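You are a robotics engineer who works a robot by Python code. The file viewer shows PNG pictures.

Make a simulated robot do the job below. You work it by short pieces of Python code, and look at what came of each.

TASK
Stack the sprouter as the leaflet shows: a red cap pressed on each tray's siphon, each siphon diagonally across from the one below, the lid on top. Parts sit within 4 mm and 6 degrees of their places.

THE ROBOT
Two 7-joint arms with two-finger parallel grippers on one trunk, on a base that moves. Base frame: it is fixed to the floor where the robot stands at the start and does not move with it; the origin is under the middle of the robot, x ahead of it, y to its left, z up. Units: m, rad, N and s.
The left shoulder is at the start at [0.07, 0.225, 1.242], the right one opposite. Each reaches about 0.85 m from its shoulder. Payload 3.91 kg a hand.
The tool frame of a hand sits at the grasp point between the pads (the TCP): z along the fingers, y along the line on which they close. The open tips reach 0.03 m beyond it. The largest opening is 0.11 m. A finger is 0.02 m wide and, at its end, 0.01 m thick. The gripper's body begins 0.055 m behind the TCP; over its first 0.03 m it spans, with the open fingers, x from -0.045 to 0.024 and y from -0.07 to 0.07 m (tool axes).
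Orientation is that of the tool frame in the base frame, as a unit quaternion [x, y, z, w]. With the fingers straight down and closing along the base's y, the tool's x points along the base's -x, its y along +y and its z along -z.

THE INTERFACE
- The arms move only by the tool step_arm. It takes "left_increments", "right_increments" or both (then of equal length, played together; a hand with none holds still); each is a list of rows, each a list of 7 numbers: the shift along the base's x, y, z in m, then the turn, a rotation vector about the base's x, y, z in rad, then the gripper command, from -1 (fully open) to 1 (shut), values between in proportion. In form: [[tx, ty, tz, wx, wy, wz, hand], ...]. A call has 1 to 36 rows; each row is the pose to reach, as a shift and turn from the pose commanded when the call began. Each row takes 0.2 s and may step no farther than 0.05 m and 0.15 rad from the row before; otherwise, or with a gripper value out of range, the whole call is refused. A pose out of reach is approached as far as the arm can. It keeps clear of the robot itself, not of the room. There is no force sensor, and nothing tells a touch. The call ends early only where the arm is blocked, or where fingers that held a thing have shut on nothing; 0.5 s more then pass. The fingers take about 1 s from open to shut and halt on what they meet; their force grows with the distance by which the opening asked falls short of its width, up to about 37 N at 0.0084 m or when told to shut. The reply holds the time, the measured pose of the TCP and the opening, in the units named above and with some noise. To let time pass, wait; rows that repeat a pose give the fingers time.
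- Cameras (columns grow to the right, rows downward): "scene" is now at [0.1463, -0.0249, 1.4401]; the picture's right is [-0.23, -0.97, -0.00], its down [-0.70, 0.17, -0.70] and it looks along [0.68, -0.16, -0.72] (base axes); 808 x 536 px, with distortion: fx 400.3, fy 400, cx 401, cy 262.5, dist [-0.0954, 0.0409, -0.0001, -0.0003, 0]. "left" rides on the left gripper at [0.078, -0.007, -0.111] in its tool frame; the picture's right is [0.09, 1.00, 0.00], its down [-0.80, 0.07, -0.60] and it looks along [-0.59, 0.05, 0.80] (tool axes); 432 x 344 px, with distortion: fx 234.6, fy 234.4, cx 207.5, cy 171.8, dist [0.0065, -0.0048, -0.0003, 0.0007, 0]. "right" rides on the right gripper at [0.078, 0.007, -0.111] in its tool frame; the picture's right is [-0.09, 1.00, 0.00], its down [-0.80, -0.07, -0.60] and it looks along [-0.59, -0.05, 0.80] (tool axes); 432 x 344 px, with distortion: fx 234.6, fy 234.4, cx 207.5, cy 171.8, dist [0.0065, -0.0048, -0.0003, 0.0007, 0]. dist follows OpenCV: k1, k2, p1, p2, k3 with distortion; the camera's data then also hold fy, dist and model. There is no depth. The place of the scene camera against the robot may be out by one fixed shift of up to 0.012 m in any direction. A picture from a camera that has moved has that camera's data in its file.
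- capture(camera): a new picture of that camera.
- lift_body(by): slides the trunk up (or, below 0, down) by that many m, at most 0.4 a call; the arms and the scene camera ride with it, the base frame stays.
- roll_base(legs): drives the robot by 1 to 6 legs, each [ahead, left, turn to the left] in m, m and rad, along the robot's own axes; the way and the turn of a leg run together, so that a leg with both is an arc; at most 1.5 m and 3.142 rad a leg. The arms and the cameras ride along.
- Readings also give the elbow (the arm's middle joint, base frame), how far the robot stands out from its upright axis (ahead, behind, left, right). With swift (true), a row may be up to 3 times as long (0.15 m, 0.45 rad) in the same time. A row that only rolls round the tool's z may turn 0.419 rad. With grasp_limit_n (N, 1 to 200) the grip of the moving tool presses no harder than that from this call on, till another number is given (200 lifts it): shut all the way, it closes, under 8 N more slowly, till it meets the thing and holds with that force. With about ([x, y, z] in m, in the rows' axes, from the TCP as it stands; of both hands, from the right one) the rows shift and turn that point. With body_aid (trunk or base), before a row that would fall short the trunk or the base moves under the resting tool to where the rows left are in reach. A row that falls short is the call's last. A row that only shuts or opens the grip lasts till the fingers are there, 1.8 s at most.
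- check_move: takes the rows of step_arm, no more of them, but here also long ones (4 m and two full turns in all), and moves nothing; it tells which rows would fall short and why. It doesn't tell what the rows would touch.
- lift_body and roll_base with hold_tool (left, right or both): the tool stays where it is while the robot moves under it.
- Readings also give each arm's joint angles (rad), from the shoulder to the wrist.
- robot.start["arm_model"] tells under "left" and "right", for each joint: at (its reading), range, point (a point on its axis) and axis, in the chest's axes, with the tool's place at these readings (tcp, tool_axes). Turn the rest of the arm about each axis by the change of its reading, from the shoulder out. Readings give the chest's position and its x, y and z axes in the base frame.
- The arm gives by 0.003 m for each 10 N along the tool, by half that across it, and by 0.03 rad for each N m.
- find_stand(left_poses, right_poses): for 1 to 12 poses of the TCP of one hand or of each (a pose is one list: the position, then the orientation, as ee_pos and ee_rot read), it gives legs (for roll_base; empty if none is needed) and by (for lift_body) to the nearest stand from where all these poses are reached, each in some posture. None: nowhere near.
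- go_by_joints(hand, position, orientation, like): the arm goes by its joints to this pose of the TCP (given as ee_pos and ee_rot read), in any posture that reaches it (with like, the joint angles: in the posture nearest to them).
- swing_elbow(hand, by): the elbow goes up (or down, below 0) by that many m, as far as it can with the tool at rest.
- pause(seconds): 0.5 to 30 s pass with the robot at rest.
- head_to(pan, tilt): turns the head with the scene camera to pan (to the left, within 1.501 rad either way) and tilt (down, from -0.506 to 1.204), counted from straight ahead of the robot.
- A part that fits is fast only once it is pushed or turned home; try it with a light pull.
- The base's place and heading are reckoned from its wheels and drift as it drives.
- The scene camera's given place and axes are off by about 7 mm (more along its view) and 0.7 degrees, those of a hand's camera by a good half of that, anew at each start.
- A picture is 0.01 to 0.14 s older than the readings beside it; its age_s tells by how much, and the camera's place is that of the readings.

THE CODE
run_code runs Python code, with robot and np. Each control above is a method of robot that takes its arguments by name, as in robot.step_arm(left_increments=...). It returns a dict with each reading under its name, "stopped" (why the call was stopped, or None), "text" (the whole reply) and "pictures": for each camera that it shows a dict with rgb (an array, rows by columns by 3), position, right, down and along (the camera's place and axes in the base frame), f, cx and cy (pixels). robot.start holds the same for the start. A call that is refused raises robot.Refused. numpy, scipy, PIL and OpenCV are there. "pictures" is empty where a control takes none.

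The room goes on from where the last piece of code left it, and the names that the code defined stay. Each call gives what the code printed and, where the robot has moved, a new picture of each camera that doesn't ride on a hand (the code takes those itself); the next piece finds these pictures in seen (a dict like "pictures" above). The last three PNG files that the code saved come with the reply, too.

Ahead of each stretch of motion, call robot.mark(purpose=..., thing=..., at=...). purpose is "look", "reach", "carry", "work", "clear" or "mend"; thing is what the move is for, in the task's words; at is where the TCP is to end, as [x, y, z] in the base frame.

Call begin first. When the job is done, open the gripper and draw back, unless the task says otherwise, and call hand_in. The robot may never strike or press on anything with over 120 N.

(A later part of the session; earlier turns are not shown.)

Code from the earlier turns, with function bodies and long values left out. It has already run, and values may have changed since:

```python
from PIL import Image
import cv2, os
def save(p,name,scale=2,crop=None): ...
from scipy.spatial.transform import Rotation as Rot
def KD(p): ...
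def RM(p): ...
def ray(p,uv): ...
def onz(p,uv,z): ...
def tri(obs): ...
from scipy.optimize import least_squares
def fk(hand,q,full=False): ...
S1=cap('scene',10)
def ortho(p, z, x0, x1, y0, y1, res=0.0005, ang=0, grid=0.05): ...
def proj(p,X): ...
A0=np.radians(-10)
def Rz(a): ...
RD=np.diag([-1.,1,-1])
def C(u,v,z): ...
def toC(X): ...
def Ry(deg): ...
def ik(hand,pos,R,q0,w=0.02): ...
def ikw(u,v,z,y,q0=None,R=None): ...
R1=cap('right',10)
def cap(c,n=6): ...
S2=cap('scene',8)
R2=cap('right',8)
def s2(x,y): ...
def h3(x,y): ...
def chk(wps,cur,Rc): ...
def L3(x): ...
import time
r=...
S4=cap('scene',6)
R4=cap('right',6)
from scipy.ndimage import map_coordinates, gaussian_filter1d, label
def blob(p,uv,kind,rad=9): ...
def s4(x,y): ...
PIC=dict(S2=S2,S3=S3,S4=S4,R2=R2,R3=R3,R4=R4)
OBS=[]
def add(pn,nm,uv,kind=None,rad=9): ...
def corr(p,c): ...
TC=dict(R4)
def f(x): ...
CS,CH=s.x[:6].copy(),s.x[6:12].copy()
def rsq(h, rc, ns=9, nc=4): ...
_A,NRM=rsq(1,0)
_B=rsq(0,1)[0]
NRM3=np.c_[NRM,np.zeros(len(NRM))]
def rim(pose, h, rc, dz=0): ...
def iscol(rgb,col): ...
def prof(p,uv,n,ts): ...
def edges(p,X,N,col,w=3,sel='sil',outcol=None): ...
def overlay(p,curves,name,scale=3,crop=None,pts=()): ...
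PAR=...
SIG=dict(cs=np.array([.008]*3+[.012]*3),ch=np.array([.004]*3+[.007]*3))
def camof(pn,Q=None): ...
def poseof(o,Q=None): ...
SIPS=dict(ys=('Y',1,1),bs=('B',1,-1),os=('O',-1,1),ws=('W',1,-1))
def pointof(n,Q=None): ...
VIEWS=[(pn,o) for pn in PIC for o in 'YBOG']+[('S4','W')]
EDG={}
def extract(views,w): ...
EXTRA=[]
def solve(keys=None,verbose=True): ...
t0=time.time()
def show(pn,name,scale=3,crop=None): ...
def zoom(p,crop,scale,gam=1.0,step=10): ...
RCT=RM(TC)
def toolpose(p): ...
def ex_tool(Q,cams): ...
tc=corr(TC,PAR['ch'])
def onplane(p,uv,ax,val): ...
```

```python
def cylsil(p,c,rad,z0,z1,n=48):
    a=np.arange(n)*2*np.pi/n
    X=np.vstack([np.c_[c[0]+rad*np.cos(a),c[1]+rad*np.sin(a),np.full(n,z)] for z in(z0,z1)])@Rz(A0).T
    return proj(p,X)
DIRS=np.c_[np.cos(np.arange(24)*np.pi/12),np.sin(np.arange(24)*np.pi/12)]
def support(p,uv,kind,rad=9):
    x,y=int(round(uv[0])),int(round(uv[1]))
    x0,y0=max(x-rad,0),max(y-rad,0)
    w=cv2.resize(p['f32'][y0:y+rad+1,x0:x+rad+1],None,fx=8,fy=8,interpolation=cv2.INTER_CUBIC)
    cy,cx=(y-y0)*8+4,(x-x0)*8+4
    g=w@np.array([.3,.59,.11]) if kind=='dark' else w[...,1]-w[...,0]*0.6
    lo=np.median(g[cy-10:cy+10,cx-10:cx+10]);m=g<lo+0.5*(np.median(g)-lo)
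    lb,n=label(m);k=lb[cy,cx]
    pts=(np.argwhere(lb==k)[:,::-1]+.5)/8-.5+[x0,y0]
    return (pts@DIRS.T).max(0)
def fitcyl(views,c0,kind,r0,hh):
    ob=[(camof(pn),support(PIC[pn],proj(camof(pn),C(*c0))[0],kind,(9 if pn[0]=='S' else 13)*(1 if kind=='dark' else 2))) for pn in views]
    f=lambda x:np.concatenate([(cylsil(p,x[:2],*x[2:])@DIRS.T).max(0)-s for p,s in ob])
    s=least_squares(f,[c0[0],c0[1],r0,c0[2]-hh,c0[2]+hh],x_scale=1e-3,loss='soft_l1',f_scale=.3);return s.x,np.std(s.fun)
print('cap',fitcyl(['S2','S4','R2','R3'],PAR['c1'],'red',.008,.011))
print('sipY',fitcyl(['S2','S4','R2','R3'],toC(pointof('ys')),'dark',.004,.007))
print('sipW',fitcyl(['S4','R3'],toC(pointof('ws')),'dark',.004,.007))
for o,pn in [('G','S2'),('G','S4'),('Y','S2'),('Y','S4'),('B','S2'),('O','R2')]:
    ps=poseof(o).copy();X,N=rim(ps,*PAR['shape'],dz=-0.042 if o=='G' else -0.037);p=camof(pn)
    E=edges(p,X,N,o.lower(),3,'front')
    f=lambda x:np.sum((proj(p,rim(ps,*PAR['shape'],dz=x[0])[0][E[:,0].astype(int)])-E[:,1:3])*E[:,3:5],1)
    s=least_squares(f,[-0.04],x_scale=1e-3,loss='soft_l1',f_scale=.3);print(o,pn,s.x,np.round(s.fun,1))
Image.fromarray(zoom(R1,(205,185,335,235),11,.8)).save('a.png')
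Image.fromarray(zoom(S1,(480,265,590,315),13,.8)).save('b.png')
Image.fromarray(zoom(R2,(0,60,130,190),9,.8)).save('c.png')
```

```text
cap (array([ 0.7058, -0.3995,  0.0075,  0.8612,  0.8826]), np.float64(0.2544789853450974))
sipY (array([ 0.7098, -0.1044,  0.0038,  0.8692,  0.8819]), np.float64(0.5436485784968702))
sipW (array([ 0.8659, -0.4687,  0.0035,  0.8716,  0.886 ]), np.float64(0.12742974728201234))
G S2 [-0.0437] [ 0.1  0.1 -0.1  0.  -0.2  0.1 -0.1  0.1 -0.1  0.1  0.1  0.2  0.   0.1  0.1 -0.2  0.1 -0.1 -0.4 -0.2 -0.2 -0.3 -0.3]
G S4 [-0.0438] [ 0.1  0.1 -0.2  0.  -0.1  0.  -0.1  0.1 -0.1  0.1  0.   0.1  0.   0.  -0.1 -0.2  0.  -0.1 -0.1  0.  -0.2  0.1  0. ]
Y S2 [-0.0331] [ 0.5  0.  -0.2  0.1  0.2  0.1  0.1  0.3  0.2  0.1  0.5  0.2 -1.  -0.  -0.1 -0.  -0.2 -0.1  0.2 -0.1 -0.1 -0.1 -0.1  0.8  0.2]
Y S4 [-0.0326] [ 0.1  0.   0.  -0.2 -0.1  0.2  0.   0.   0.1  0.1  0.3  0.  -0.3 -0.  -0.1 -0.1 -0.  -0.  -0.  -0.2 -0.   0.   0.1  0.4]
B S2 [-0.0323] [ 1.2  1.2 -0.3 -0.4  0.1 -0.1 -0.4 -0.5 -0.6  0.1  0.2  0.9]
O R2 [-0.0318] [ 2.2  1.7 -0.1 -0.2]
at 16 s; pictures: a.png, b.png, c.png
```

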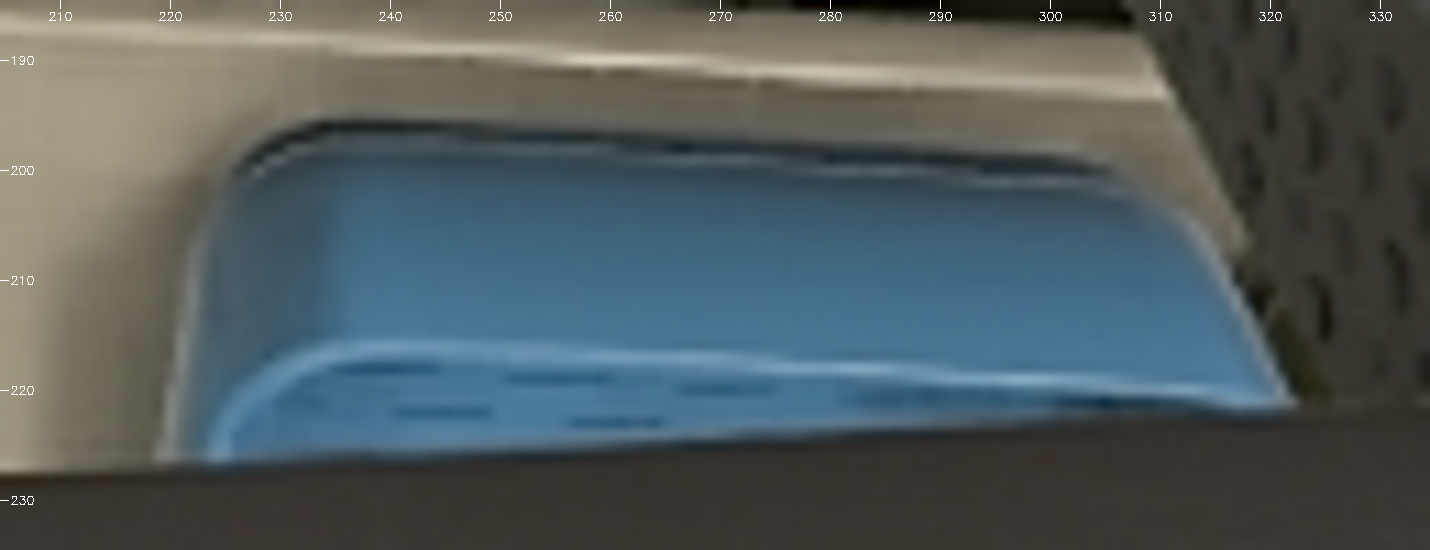

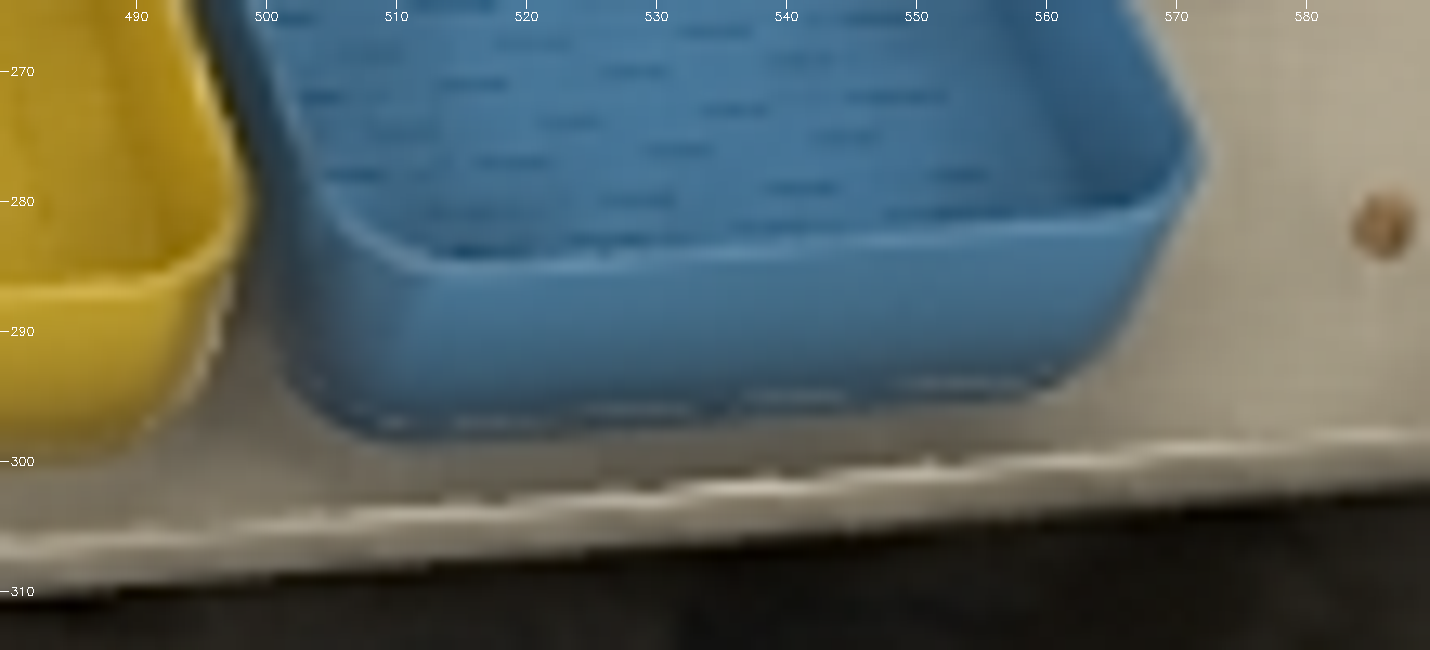

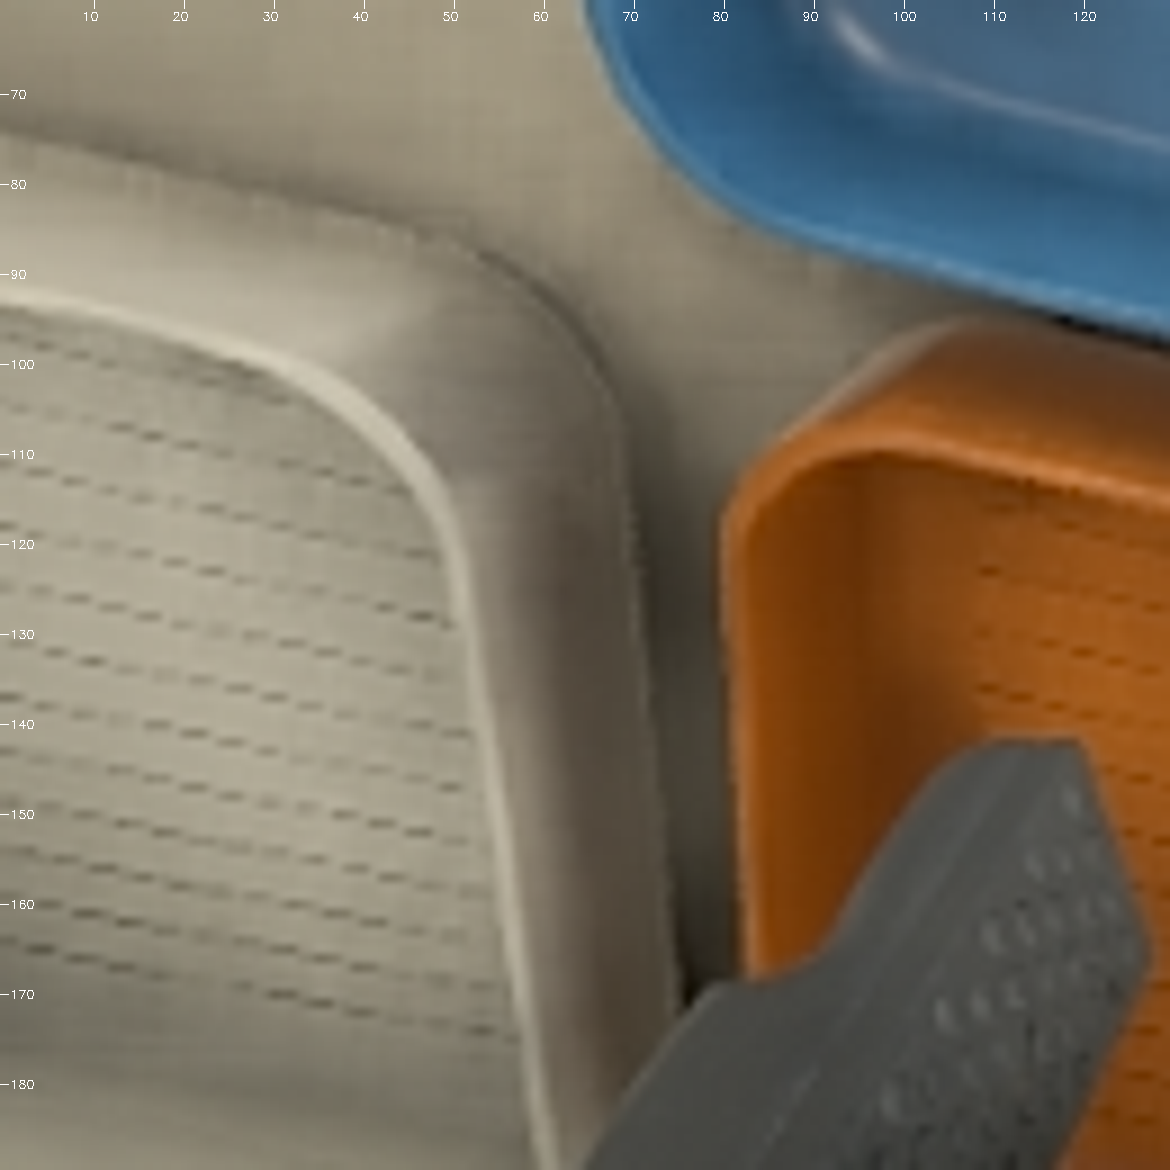

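```python
def G_(w): return float(np.clip(1-2*w/0.11,-1,1))
def now():
    p=robot.capture(camera='right')['pictures']['right'];t,R=toolpose(p)
    M=Rz(-A0)@R@RD.T;yaw=np.arctan2(M[1,0]-M[0,1],M[0,0]+M[1,1]);tilt=Rot.from_matrix(M@Rz(-yaw)).as_rotvec()
    yaw=np.degrees(yaw);yaw+=360*np.round((CMD[3]-yaw)/360)
    return np.r_[toC(t),yaw,np.degrees(tilt[:2])]
CMD=np.array([0.672,-0.072,1.03,180.,0,0]);WID=0.11
def Rof(c): return Rz(A0)@Rot.from_rotvec(np.radians([c[4],c[5],0])).as_matrix()@Rz(np.radians(c[3]))@RD
def plan(wps,w=None,v=0.04,om=0.135,blend=0.04,wspan=(0,1),nmin=1):
    pts=np.array([CMD]+[np.r_[x,np.zeros(6-len(x))] for x in wps],float)
    d=np.diff(pts,axis=0)
    L=np.maximum(np.linalg.norm(d[:,:3],axis=1),np.radians(np.linalg.norm(d[:,3:],axis=1))*v/om)+1e-9
    S=np.r_[0,np.cumsum(L)]
    path=[pts[0]]
    for i in range(1,len(pts)-1):
        b=blend[i-1] if hasattr(blend,'__len__') else blend
        a=pts[i]-d[i-1]*min(b/L[i-1],.5);c=pts[i]+d[i]*min(b/L[i],.5)
        path+=[(1-t)**2*a+2*t*(1-t)*pts[i]+t*t*c for t in np.linspace(0,1,15)]
    path=np.array(path+[pts[-1]]);dd=np.diff(path,axis=0)
    S=np.r_[0,np.cumsum(np.maximum(np.linalg.norm(dd[:,:3],axis=1),np.radians(np.linalg.norm(dd[:,3:],axis=1))*v/om)+1e-12)]
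    n=nmin
    while True:
        k=np.arange(n);sp=np.minimum(1,np.minimum((k+1)/2.5,(n-k)/3.5))
        if sp.sum()*v>=S[-1]: break
        n+=1
    s=np.cumsum(sp)/sp.sum()*S[-1]
    Q=np.array([np.interp(s,S,path[:,j]) for j in range(6)]).T
    w=WID if w is None else w
    fr=np.clip(((np.arange(n)+1)/n-wspan[0])/(wspan[1]-wspan[0]),0,1)
    rows=[[float(a) for a in np.r_[C(*q[:3])-C(*CMD[:3]),Rot.from_matrix(Rof(q)@Rof(CMD).T).as_rotvec(),G_(WID+(w-WID)*f)]] for q,f in zip(Q,fr)]
    return rows,Q,w
LOG=[]
def go(wps,w=None,dry=False,**kw):
    global CMD,WID,r
    rows,Q,w=plan(wps,w,**kw)
    assert len(rows)<=36,len(rows)
    if dry or len(rows)>6:
        c=robot.check_move(right_increments=rows)['text']
        if dry: print(len(rows),c);return Q
        assert c.startswith('every row'),c
    r=robot.step_arm(right_increments=rows)
    CMD=Q[-1].copy();WID=w
    m=now();LOG.append((CMD.copy(),m,toC(r['right_ee_pos'])))
    print('rows',len(rows),'stopped',r['stopped'],'cmd',CMD,'\n  err',m-CMD,'read',toC(r['right_ee_pos'])-CMD[:3],'w',r['right_gripper_width'],'q',r['right_joint angles'])
    if r['stopped']: print(r['text']);raise RuntimeError('stopped')
    return m
def grip(w,n=1,**kw):
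    global WID,r
    r=robot.step_arm(right_increments=[[0,0,0,0,0,0,G_(w)]]*n,**kw);WID=w
    print('grip',r['stopped'],r['right_gripper_width'],'err',now()-CMD)
def snap(k,n=4):
    for c,a in(('scene','S'),('right','R')):
        PIC[a+str(k)]=cap(c,n)
def wallpt(o,a,b):
    ps=poseof(o);return ps[:3]+Rz(ps[3])@[a*0.0657,b*0.0657,0],np.degrees(ps[3])
print(now())
g,ya=wallpt('Y',0,1);print(g,ya)
robot.mark(purpose="reach",thing="the yellow tray",at=L3(C(g[0],g[1],0.9045)))
go([(g[0],g[1],0.95,180+ya),(g[0],g[1],0.9045,180+ya)],w=0.024,v=0.025,wspan=(0,0.6))
snap(5);save(PIC['R5'],'a.png',3)
print(r['text'])
```

```text
[  0.6692  -0.0724   1.03   179.8403  -0.0267   0.14  ]
[ 0.6711 -0.0771  0.9031] 0.57760572104304
rows 8 stopped None cmd [  0.6711  -0.0771   0.9045 180.5776   0.       0.    ] 
  err [-0.0018  0.0002  0.0012  0.1905  0.0328  0.2207] read [-0.0001  0.0001  0.0006] w 0.0238 q [1.681, 1.1, -2.173, 1.944, -1.079, -0.129, -0.443]
t: 18.4
left_ee_pos: [0.4844, 0.56, 1.1086]
left_ee_rot: [-0.084, 0.997, 0.0, 0.0]
left_gripper_width: 0.11
left_joint angles: [0.019, 2.295, -0.337, 2.007, -0.969, 0.525, 2.039]
left_elbow: [0.2177, 0.4981, 1.4965]
right_ee_pos: [0.6475, -0.1924, 0.9051]
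right_ee_rot: [0.997, -0.08, -0.002, -0.001]
right_gripper_width: 0.0238
right_joint angles: [1.681, 1.1, -2.173, 1.944, -1.079, -0.129, -0.443]
right_elbow: [0.5086, -0.4048, 1.3047]
right joints allow a turn about the tool's z of: [3.491, -2.618]
trunk travel left (down, up): [-0.797, 0.143]
robot x, y, heading: [0.2089, 0.0347, 0.172]
stands out: [0.493, 0.265, 0.54, 0.561]
chest position: [0.211, 0.0357, 1.3006]
chest axes: [[0.9858, 0.1676, -0.0031], [-0.1676, 0.9859, -0.0004], [0.003, 0.0009, 1.0]]
head pan, tilt: [-0.579, 0.92]
at 18 s; pictures: scene, a.png
```

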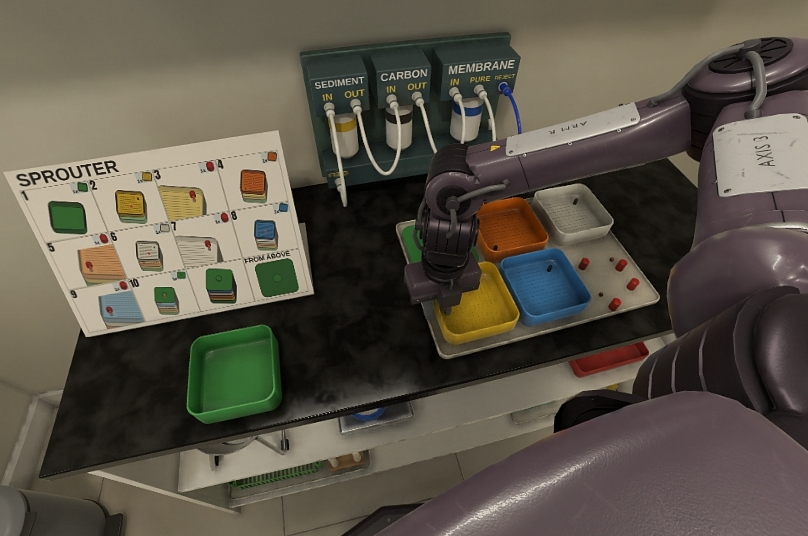

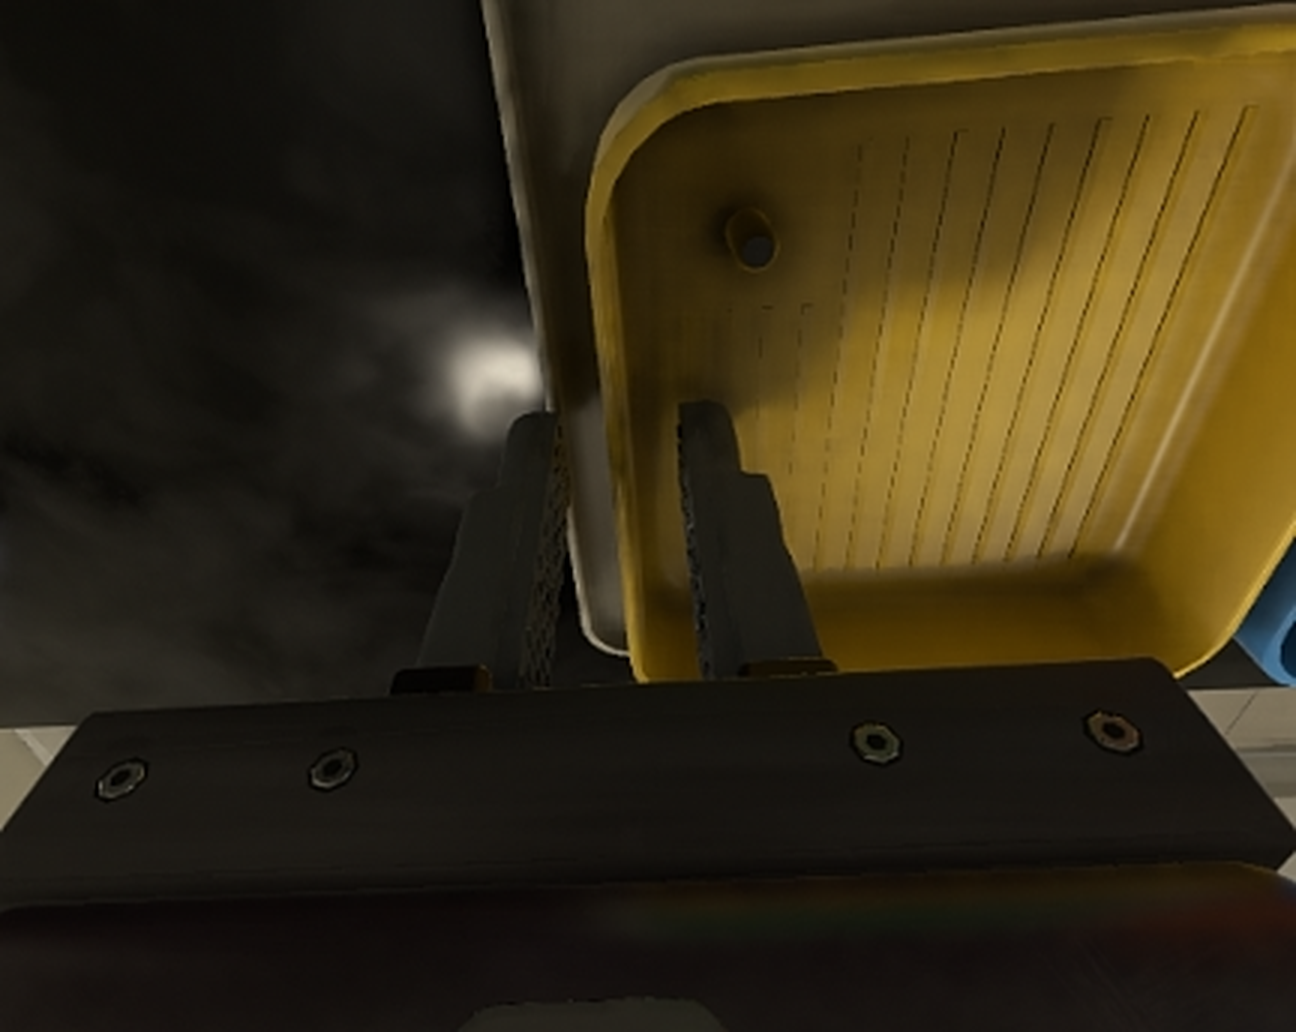

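```python
for k in('S5','R5'): PAR['d'+k]=np.zeros(6)
extract([('R5','Y')]+[('S5',o) for o in 'BOGW'],2)
OBS[:]=[o for o in OBS if o[:2]!=('R2','ys')]
OBS.append(('R5','ys',np.array(h3(752.5,241))))
solve()
show('R5','a.png')
robot.mark(purpose="reach",thing="the yellow tray",at=L3(C(*CMD[:3])))
grip(0.0)
snap(6);save(PIC['R6'],'b.png',3)
```

```text
R2 bs [-0.1336 -0.5348]
S2 Y 27 0.06/0.07; S2 B 26 0.02/0.13; S2 O 15 -0.06/0.08; S2 G 27 -0.02/0.07; S3 Y 27 0.03/0.11; S3 B 26 0.02/0.12; S3 O 23 -0.07/0.14; S3 G 27 -0.00/0.09; S4 Y 25 -0.05/0.15; S4 B 26 0.08/0.15; S4 O 21 -0.08/0.12; S4 G 27 0.01/0.04; R2 Y 20 -0.06/0.09; R2 B 27 -0.04/0.14; R2 O 29 0.06/0.07; R3 Y 25 -0.04/0.10; R3 B 27 0.02/0.15; R3 O 29 0.09/0.09; R4 Y 25 0.01/0.06; R4 B 9 -0.09/0.10; S4 W 20 -0.02/0.06; R5 Y 14 -0.11/0.17; S5 B 26 0.06/0.09; S5 O 22 -0.16/0.26; S5 G 27 0.04/0.06; S5 W 17 -0.05/0.09; 
extra [-0.4 -0.4  0.1  0.4  0.2  0.1 -0.6  0.2  0.2  0.   0.7 -0.4 -0.1  0.2  0.4  0.5  0.7 -1.4  1.2  0.4  0.1  0.3  0.4  0.9 -0.  -0.3  0.4  0.6  0.5
  0.8  0.5]

cs [-0.0066 -0.0066 -0.0065  0.0014  0.0112  0.0064] +- [0.0009 0.0023 0.0031 0.0013 0.0015 0.0011]
ch [ 0.     -0.0014  0.0018  0.0014  0.0025 -0.007 ] +- [0.0001 0.0021 0.0029 0.0014 0.001  0.0008]
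shape [0.0669 0.0204] +- [0.0001 0.0002]
zr [0.9032] +- [0.0036]
Y [ 0.6717 -0.1427  0.0109] +- [0.0002 0.0002 0.0018]
B [ 0.6716 -0.2845  0.0105] +- [0.0002 0.0003 0.0021]
O [ 0.8206 -0.2748  0.0043] +- [0.0004 0.0003 0.0026]
W [ 0.8292 -0.433   0.0163] +- [0.0005 0.0007 0.006 ]
G [ 0.6372  0.2725  0.9044 -0.0114] +- [0.0011 0.001  0.0039 0.0029]
sip [ 0.038  -0.0266] +- [0.0001 0.0003]
c1 [ 0.7059 -0.3998  0.8724] +- [0.0005 0.0009 0.0038]
kn [ 0.8259 -0.1333  0.8914] +- [0.0007 0.0004 0.0037]
dR2 [ 0.0004 -0.0001  0.0001 -0.0002  0.0003 -0.0001] +- [0.0002 0.0002 0.0002 0.0005 0.0005 0.0004]
scr [ 0.0218  0.0253  0.0462 -0.0692] +- [0.0004 0.0001 0.0002 0.0036]
pad [0.0095 0.0552 0.0233] +- [0.0001 0.0002 0.0036]
grip None 0.0024 err [-0.0021  0.0001  0.0018  0.1746  0.0041  0.2584]
at 19 s; pictures: scene, a.png, b.png
```

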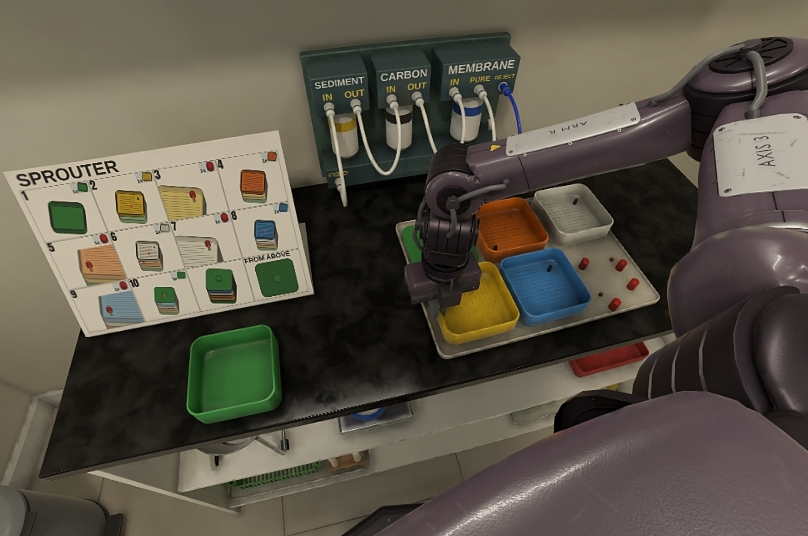

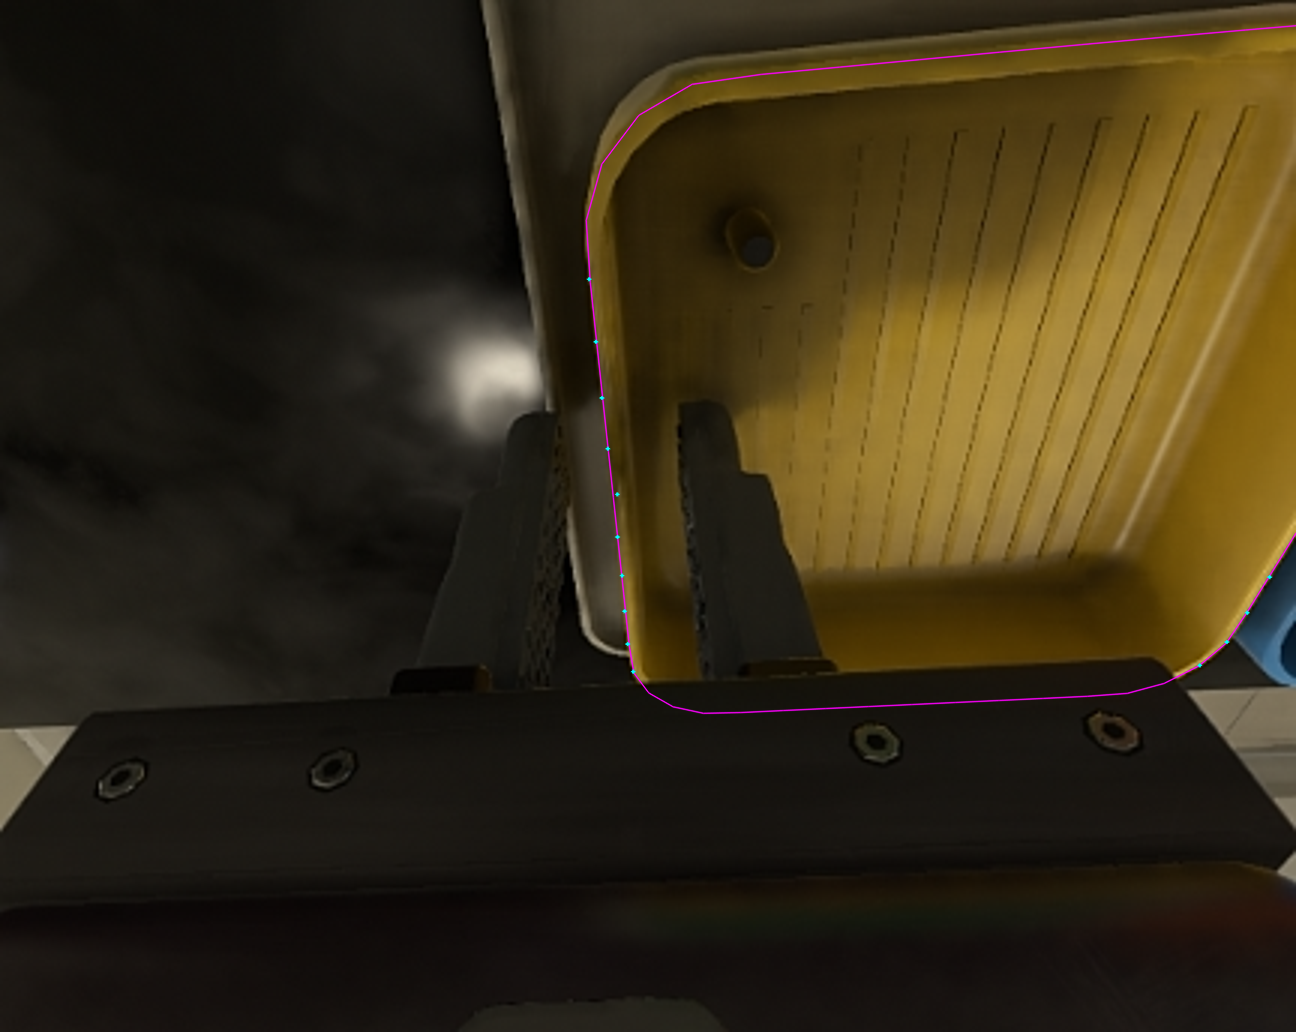

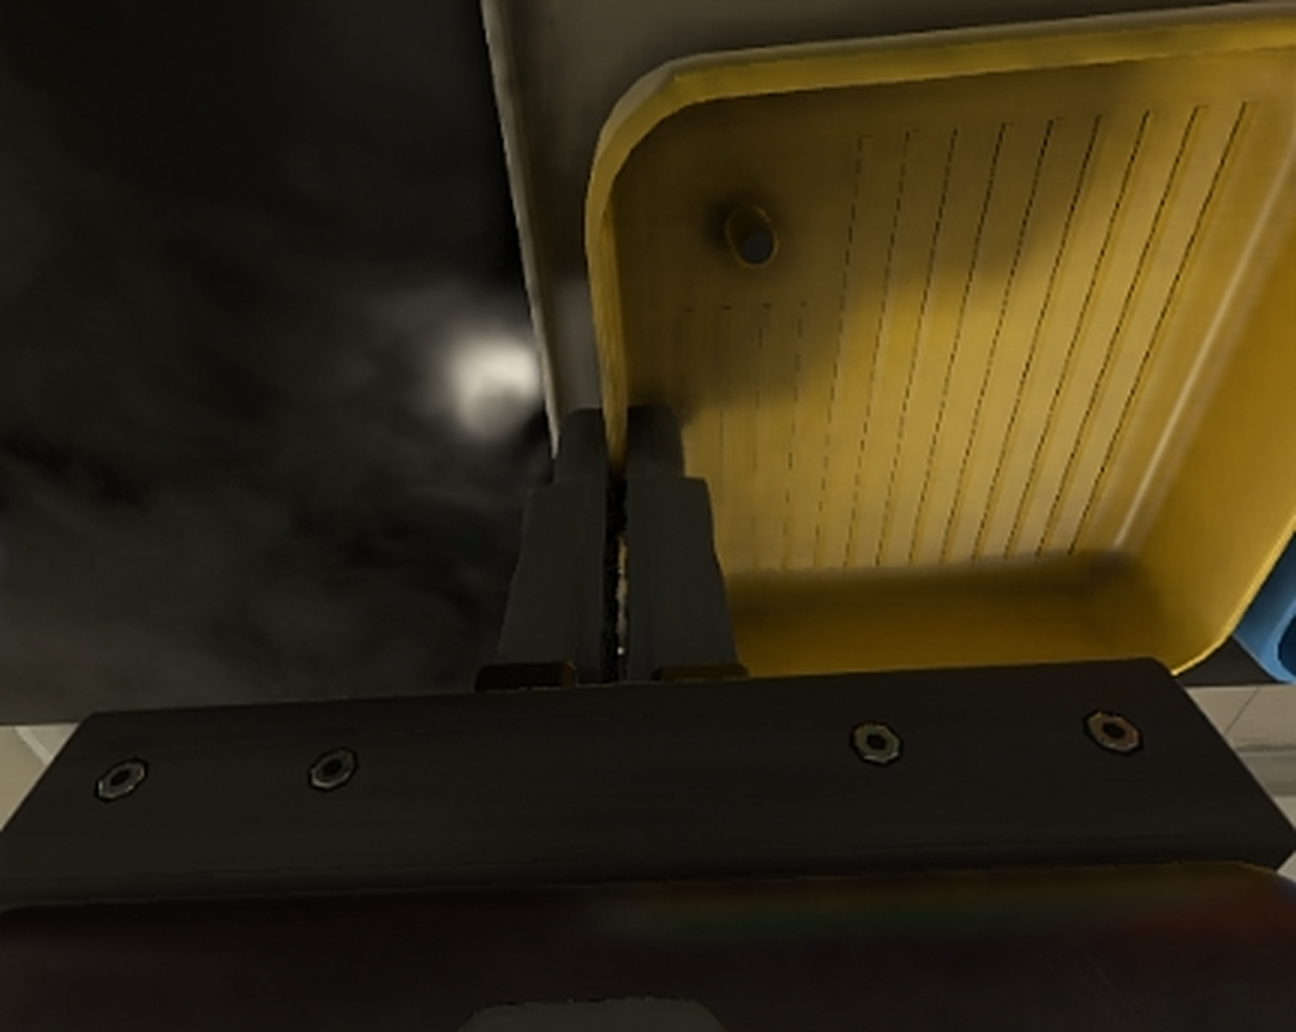

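```python
p=camof('S5')
bl=toC(onz(p,[(85,336),(313,293)],0.86));print('leaflet bottom',bl)
for uv,b in zip([(4,172),(277,130)],bl):
    d=toC(ray(p,uv)[0]);o=toC(p['position']);print('top',o+d*(b[1]-o[1])/d[1])
robot.mark(purpose="carry",thing="the yellow tray",at=L3(C(0.705,0.274,0.942)))
go([(CMD[0],CMD[1],0.995,CMD[3]),(0.66,0.245,0.985,89.35)],v=0.035,blend=0.04)
snap(7);save(PIC['R7'],'a.png',3);save(PIC['S7'],'b.png',5,(150,250,370,460))
```

```text
leaflet bottom [[0.7809 0.5516 0.86  ]
 [0.7752 0.1323 0.86  ]]
top [0.9357 0.5516 1.1139]
top [0.9357 0.1323 1.1123]
rows 16 stopped None cmd [ 0.66   0.245  0.985 89.35   0.     0.   ] 
  err [-0.0008 -0.0004 -0.0005  0.1077 -0.1123 -0.0579] read [ 0.0008 -0.0006  0.0006] w 0.0024 q [1.737, 0.106, -1.974, 1.422, -1.211, 0.215, 1.676]
at 23 s; pictures: scene, a.png, b.png
```

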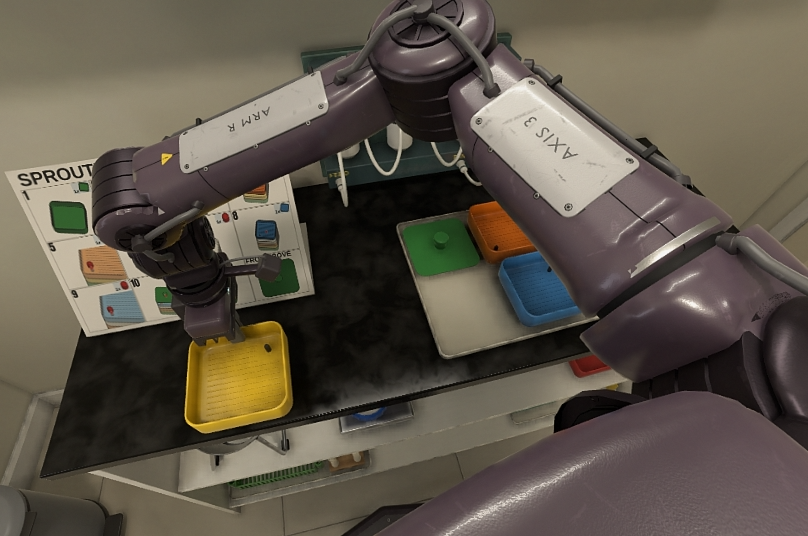

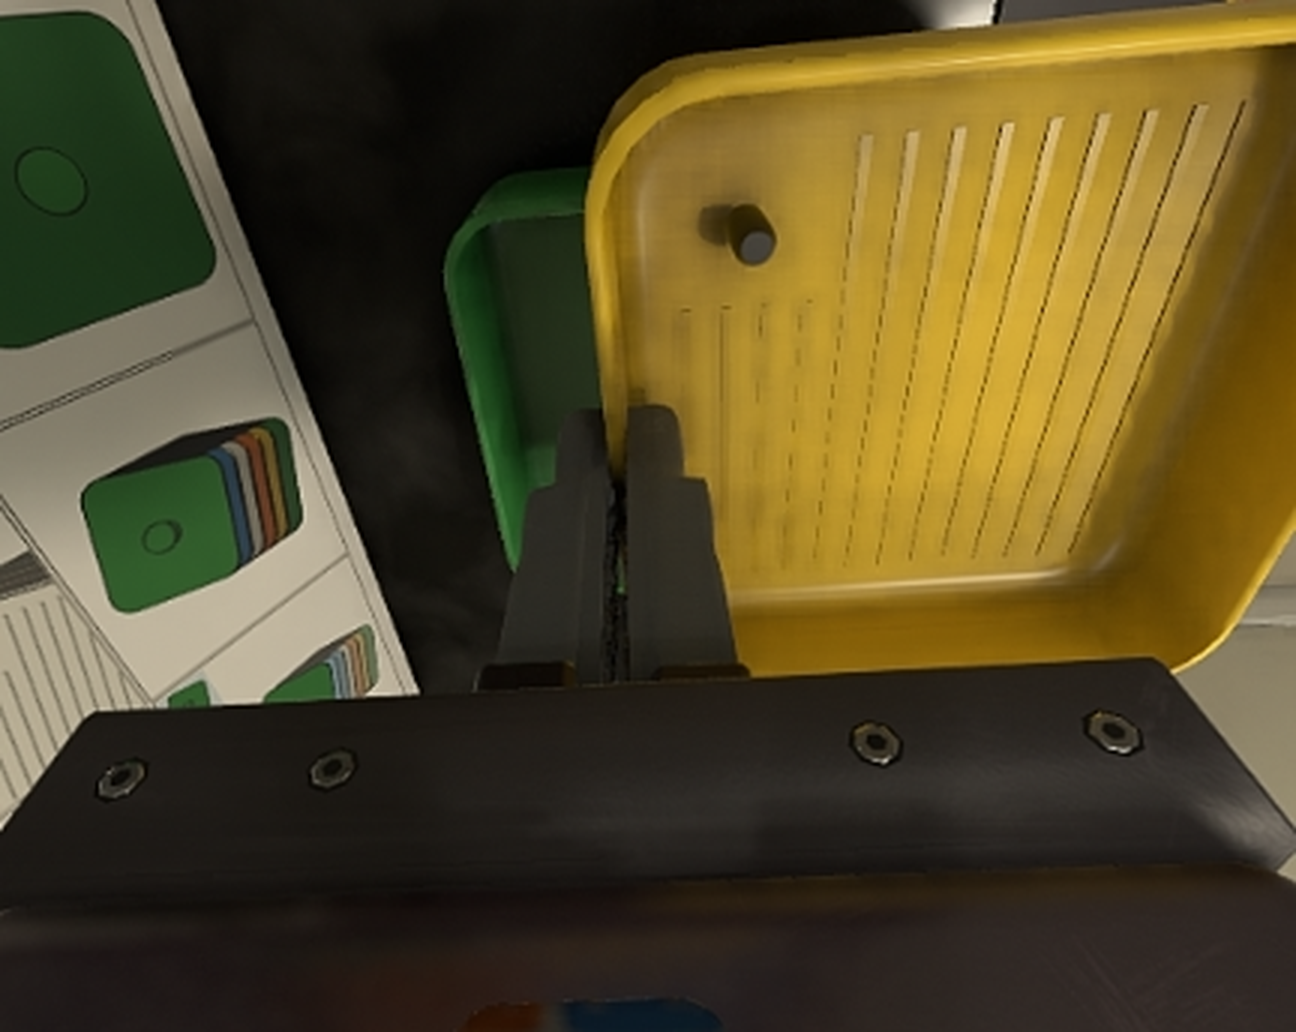

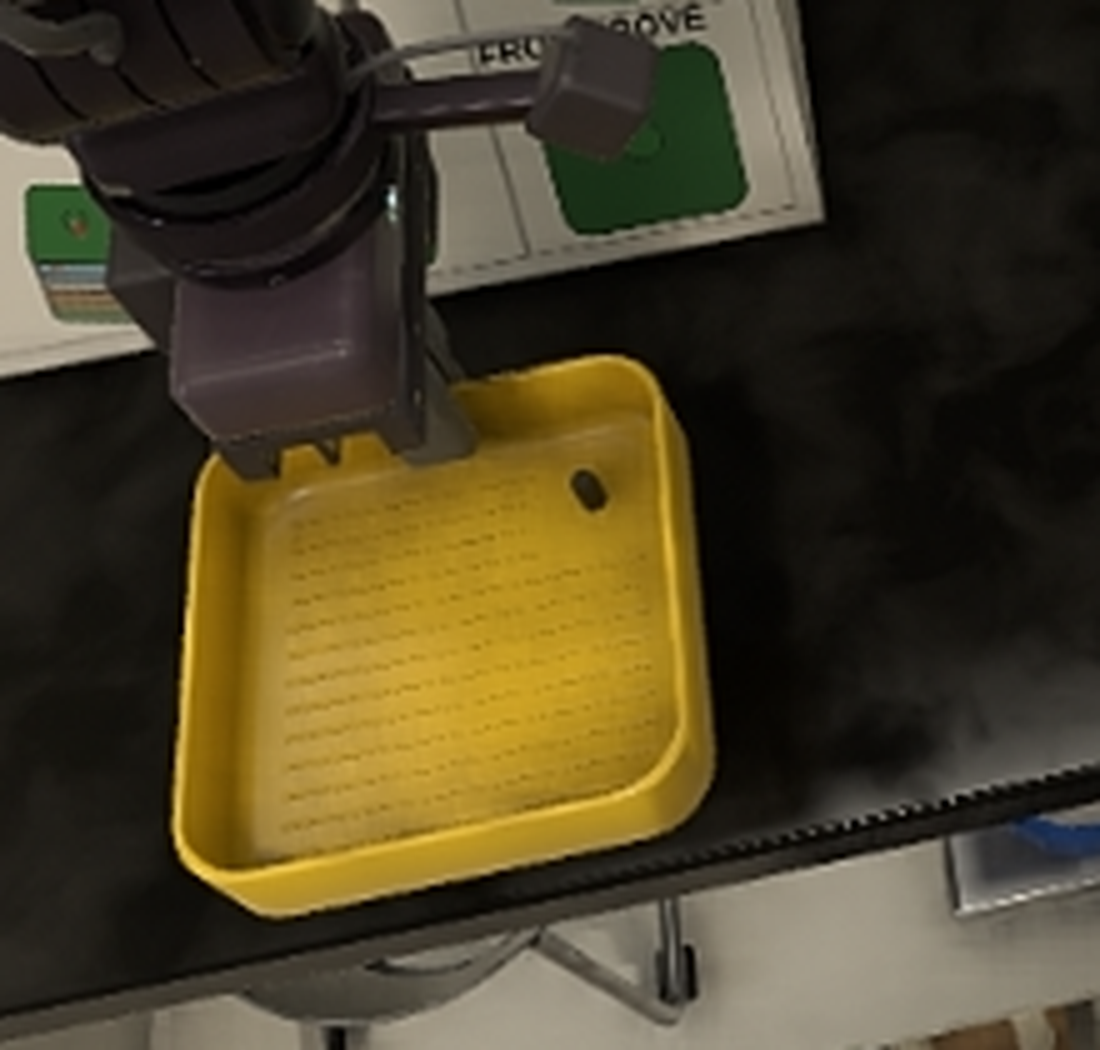

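```python
PAR['wall']=np.array([0.003])
EDI={}
def inner_edges(p,X,N,col,w=2,thr=4):
    uv=proj(p,X);T=np.cross([0,0,1],N);t=proj(p,X+T*1e-3)-uv;t/=np.linalg.norm(t,axis=1)[:,None]
    n=np.c_[t[:,1],-t[:,0]];n*=np.sign(np.sum((proj(p,X+N*1e-3)-uv)*n,1))[:,None]
    ts=np.arange(-w-3,w+3.01,0.1)
    pr=np.mean([prof(p,uv+t*k,n,ts) for k in(-1.5,-.5,.5,1.5)],0)
    g=gaussian_filter1d(pr@np.array([.3,.59,.11]),4,axis=1,order=1)*10
    H,W=p['rgb'].shape[:2];out=[]
    view=p['position']-X;view/=np.linalg.norm(view,axis=1)[:,None];fac=np.sum(view*N,1);ic=iscol(pr,col)
    for i in range(len(X)):
        if fac[i]<0.04 or not(4<uv[i,0]<W-5 and 4<uv[i,1]<H-5): continue
        j=30+np.argmax(g[i,30:-30])
        if 30<j<len(ts)-31 and g[i,j]>thr and ic[i,j+12]: out.append((i,*(uv[i]+n[i]*ts[j]),*n[i]))
    return np.array(out).reshape(-1,5)
def rin(o,Q=None):
    Q=Q or PAR;return rim(poseof(o,Q),*(Q['shape']-Q['wall'][0]))
def extract_in(views,w=2):
    for pn,o in views: EDI[pn,o]=inner_edges(camof(pn),*rin(o),o[0].lower(),w)
def rob(e): return np.sign(e)*np.sqrt(4*np.log1p(e*e/4))
def ex_in(Q,cams):
    return np.concatenate([rob(np.sum((proj(cams[pn],rin(o,Q)[0][E[:,0].astype(int)])-E[:,1:3])*E[:,3:5],1)/0.4) for (pn,o),E in EDI.items()])
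EXTRA[:]=[ex_tool,ex_in]
def carried(o,pa,pb):
    ta,Ra=toolpose(PIC[pa]);tb,Rb=toolpose(PIC[pb]);ps=np.r_[poseof(o),0,0][:6]
    M=Rz(-A0)@Rb@Ra.T@Rz(A0)@Rot.from_rotvec([ps[4],ps[5],0]).as_matrix()@Rz(ps[3])
    yaw=np.arctan2(M[1,0]-M[0,1],M[0,0]+M[1,1]);tilt=Rot.from_matrix(M@Rz(-yaw)).as_rotvec()
    return np.r_[toC(tb+Rb@Ra.T@(C(*ps[:3])-ta)),yaw,tilt[:2]]
def pointof(n,Q=None):
    Q=Q or PAR
    if n in SIPS:
        o,a,b=SIPS[n];ps=poseof(o,Q);R=Rz(ps[3])
        if len(ps)>4: R=Rot.from_rotvec([ps[4],ps[5],0]).as_matrix()@R
        return C(*(ps[:3]+R@[a*Q['sip'][0],b*Q['sip'][0],Q['sip'][1]]))
    return C(*Q[n])
def addsip(pn,n):
    uv=proj(camof(pn),pointof(n))[0];s=support(PIC[pn],uv,'dark',9 if pn[0]=='S' else 18)
    c=np.linalg.lstsq(DIRS,s-s.mean(),rcond=None)[0];OBS.append((pn,n,c));print(pn,n,c-uv)
for k in('S7','R7'): PAR['d'+k]=np.zeros(6)
PAR['Y7']=carried('Y','R6','R7');print('pred',PAR['Y7'])
SIPS['ys7']=('Y7',1,1);addsip('S7','ys7');addsip('R7','ys7')
extract([('R7','Y7'),('S7','Y7'),('R7','G'),('S7','B')],2.5)
extract_in([('R7','Y7'),('R7','G'),('R5','Y'),('R2','O'),('R3','O')],2.5)
show('R7','a.png')
solve()
show('R7','b.png',5,(130,0,400,200));show('S7','c.png',7,(170,300,310,450))
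```

```text
pred [ 0.5935  0.2434  0.9814 -1.5825 -0.0065 -0.0008]
S7 ys7 [0.9606 0.4216]
R7 ys7 [-4.8084 -1.5047]
R2 bs [-0.1097 -0.5676]
R3 ys [ 0.5025 -0.0796]
R5 ys [-0.4299 -0.6338]
R7 ys7 [4.6242 0.0842]
S2 Y 27 0.04/0.06; S2 B 26 0.03/0.13; S2 O 15 -0.04/0.09; S2 G 27 -0.01/0.06; S3 Y 27 0.01/0.10; S3 B 26 0.02/0.13; S3 O 23 -0.07/0.15; S3 G 27 0.02/0.10; S4 Y 25 -0.05/0.15; S4 B 26 0.10/0.14; S4 O 21 -0.10/0.13; S4 G 27 0.04/0.08; R2 Y 20 -0.06/0.08; R2 B 27 -0.04/0.13; R2 O 29 0.05/0.07; R3 Y 25 -0.04/0.07; R3 B 27 0.07/0.17; R3 O 29 0.10/0.10; R4 Y 25 0.00/0.08; R4 B 9 -0.08/0.14; S4 W 20 -0.00/0.06; R5 Y 14 -0.14/0.15; S5 B 26 0.07/0.10; S5 O 22 -0.17/0.25; S5 G 27 0.05/0.07; S5 W 17 -0.06/0.09; R7 Y7 8 -0.04/0.34; S7 Y7 20 -0.06/0.12; R7 G 12 -0.09/0.09; S7 B 8 0.02/0.06; 
extra [-0.2 -0.  -0.2  0.6 -0.1 -0.1 -0.5 -0.1  0.4  0.2  0.9 -0.2  0.1 -0.   0.6  0.4  0.7 -1.6  1.1  0.2  0.   0.1  0.2  0.8 -0.3 -0.1  0.7  0.9  0.7
  1.2  0.4]

extra [ 0.7  0.2 -0.6 -0.7 -0.  -0.1  0.3  0.6  0.2 -0.2  0.1  0.8  0.  -0.8  0.3 -0.4  0.5  0.  -0.  -0.1 -0.  -0.1 -0.7  0.3  0.8  0.3 -0.1 -0.6 -0.6
 -0.4 -1.  -0.4 -0.6 -0.6  0.1  0.8  1.1  0.3  0.8  0.5 -0.2  0.1  0.1 -0.4 -0.2 -0.2 -0.5 -0.2  0.   0.9  1.2]

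cs [-0.0076 -0.0068 -0.0062  0.0016  0.0127  0.0078] +- [0.0008 0.0023 0.0029 0.0011 0.0012 0.0009]
ch [ 0.0002 -0.0012  0.0018  0.0022  0.0013 -0.0062] +- [0.0001 0.0021 0.0029 0.0012 0.0009 0.0007]
shape [0.067  0.0206] +- [0.0001 0.0002]
zr [0.903] +- [0.0036]
Y [ 0.6719 -0.1426  0.0099] +- [0.0002 0.0002 0.0015]
B [ 0.6716 -0.2846  0.0088] +- [0.0002 0.0003 0.002 ]
O [ 0.8207 -0.2752  0.0033] +- [0.0003 0.0003 0.0021]
W [ 0.829  -0.4335  0.0152] +- [0.0005 0.0006 0.0059]
G [ 0.6396  0.2737  0.9018 -0.0131] +- [0.0005 0.0005 0.0038 0.0023]
sip [ 0.038  -0.0265] +- [0.0001 0.0003]
c1 [ 0.7057 -0.4002  0.8722] +- [0.0005 0.0008 0.0038]
kn [ 0.8261 -0.1336  0.8913] +- [0.0007 0.0004 0.0037]
dR2 [ 0.0004  0.      0.0001 -0.0002  0.0002 -0.0001] +- [0.0002 0.0002 0.0002 0.0005 0.0005 0.0004]
scr [ 0.0217  0.0254  0.0463 -0.0692] +- [0.0004 0.0001 0.0002 0.0036]
pad [0.0095 0.0552 0.0233] +- [0.0001 0.0002 0.0036]
wall [0.0032] +- [0.0002]
Y7 [ 0.5934  0.2426  0.9814 -1.5792 -0.0219  0.0036] +- [0.0003 0.0004 0.0036 0.0026 0.0065 0.0057]
at 23 s; pictures: a.png, b.png, c.png
```

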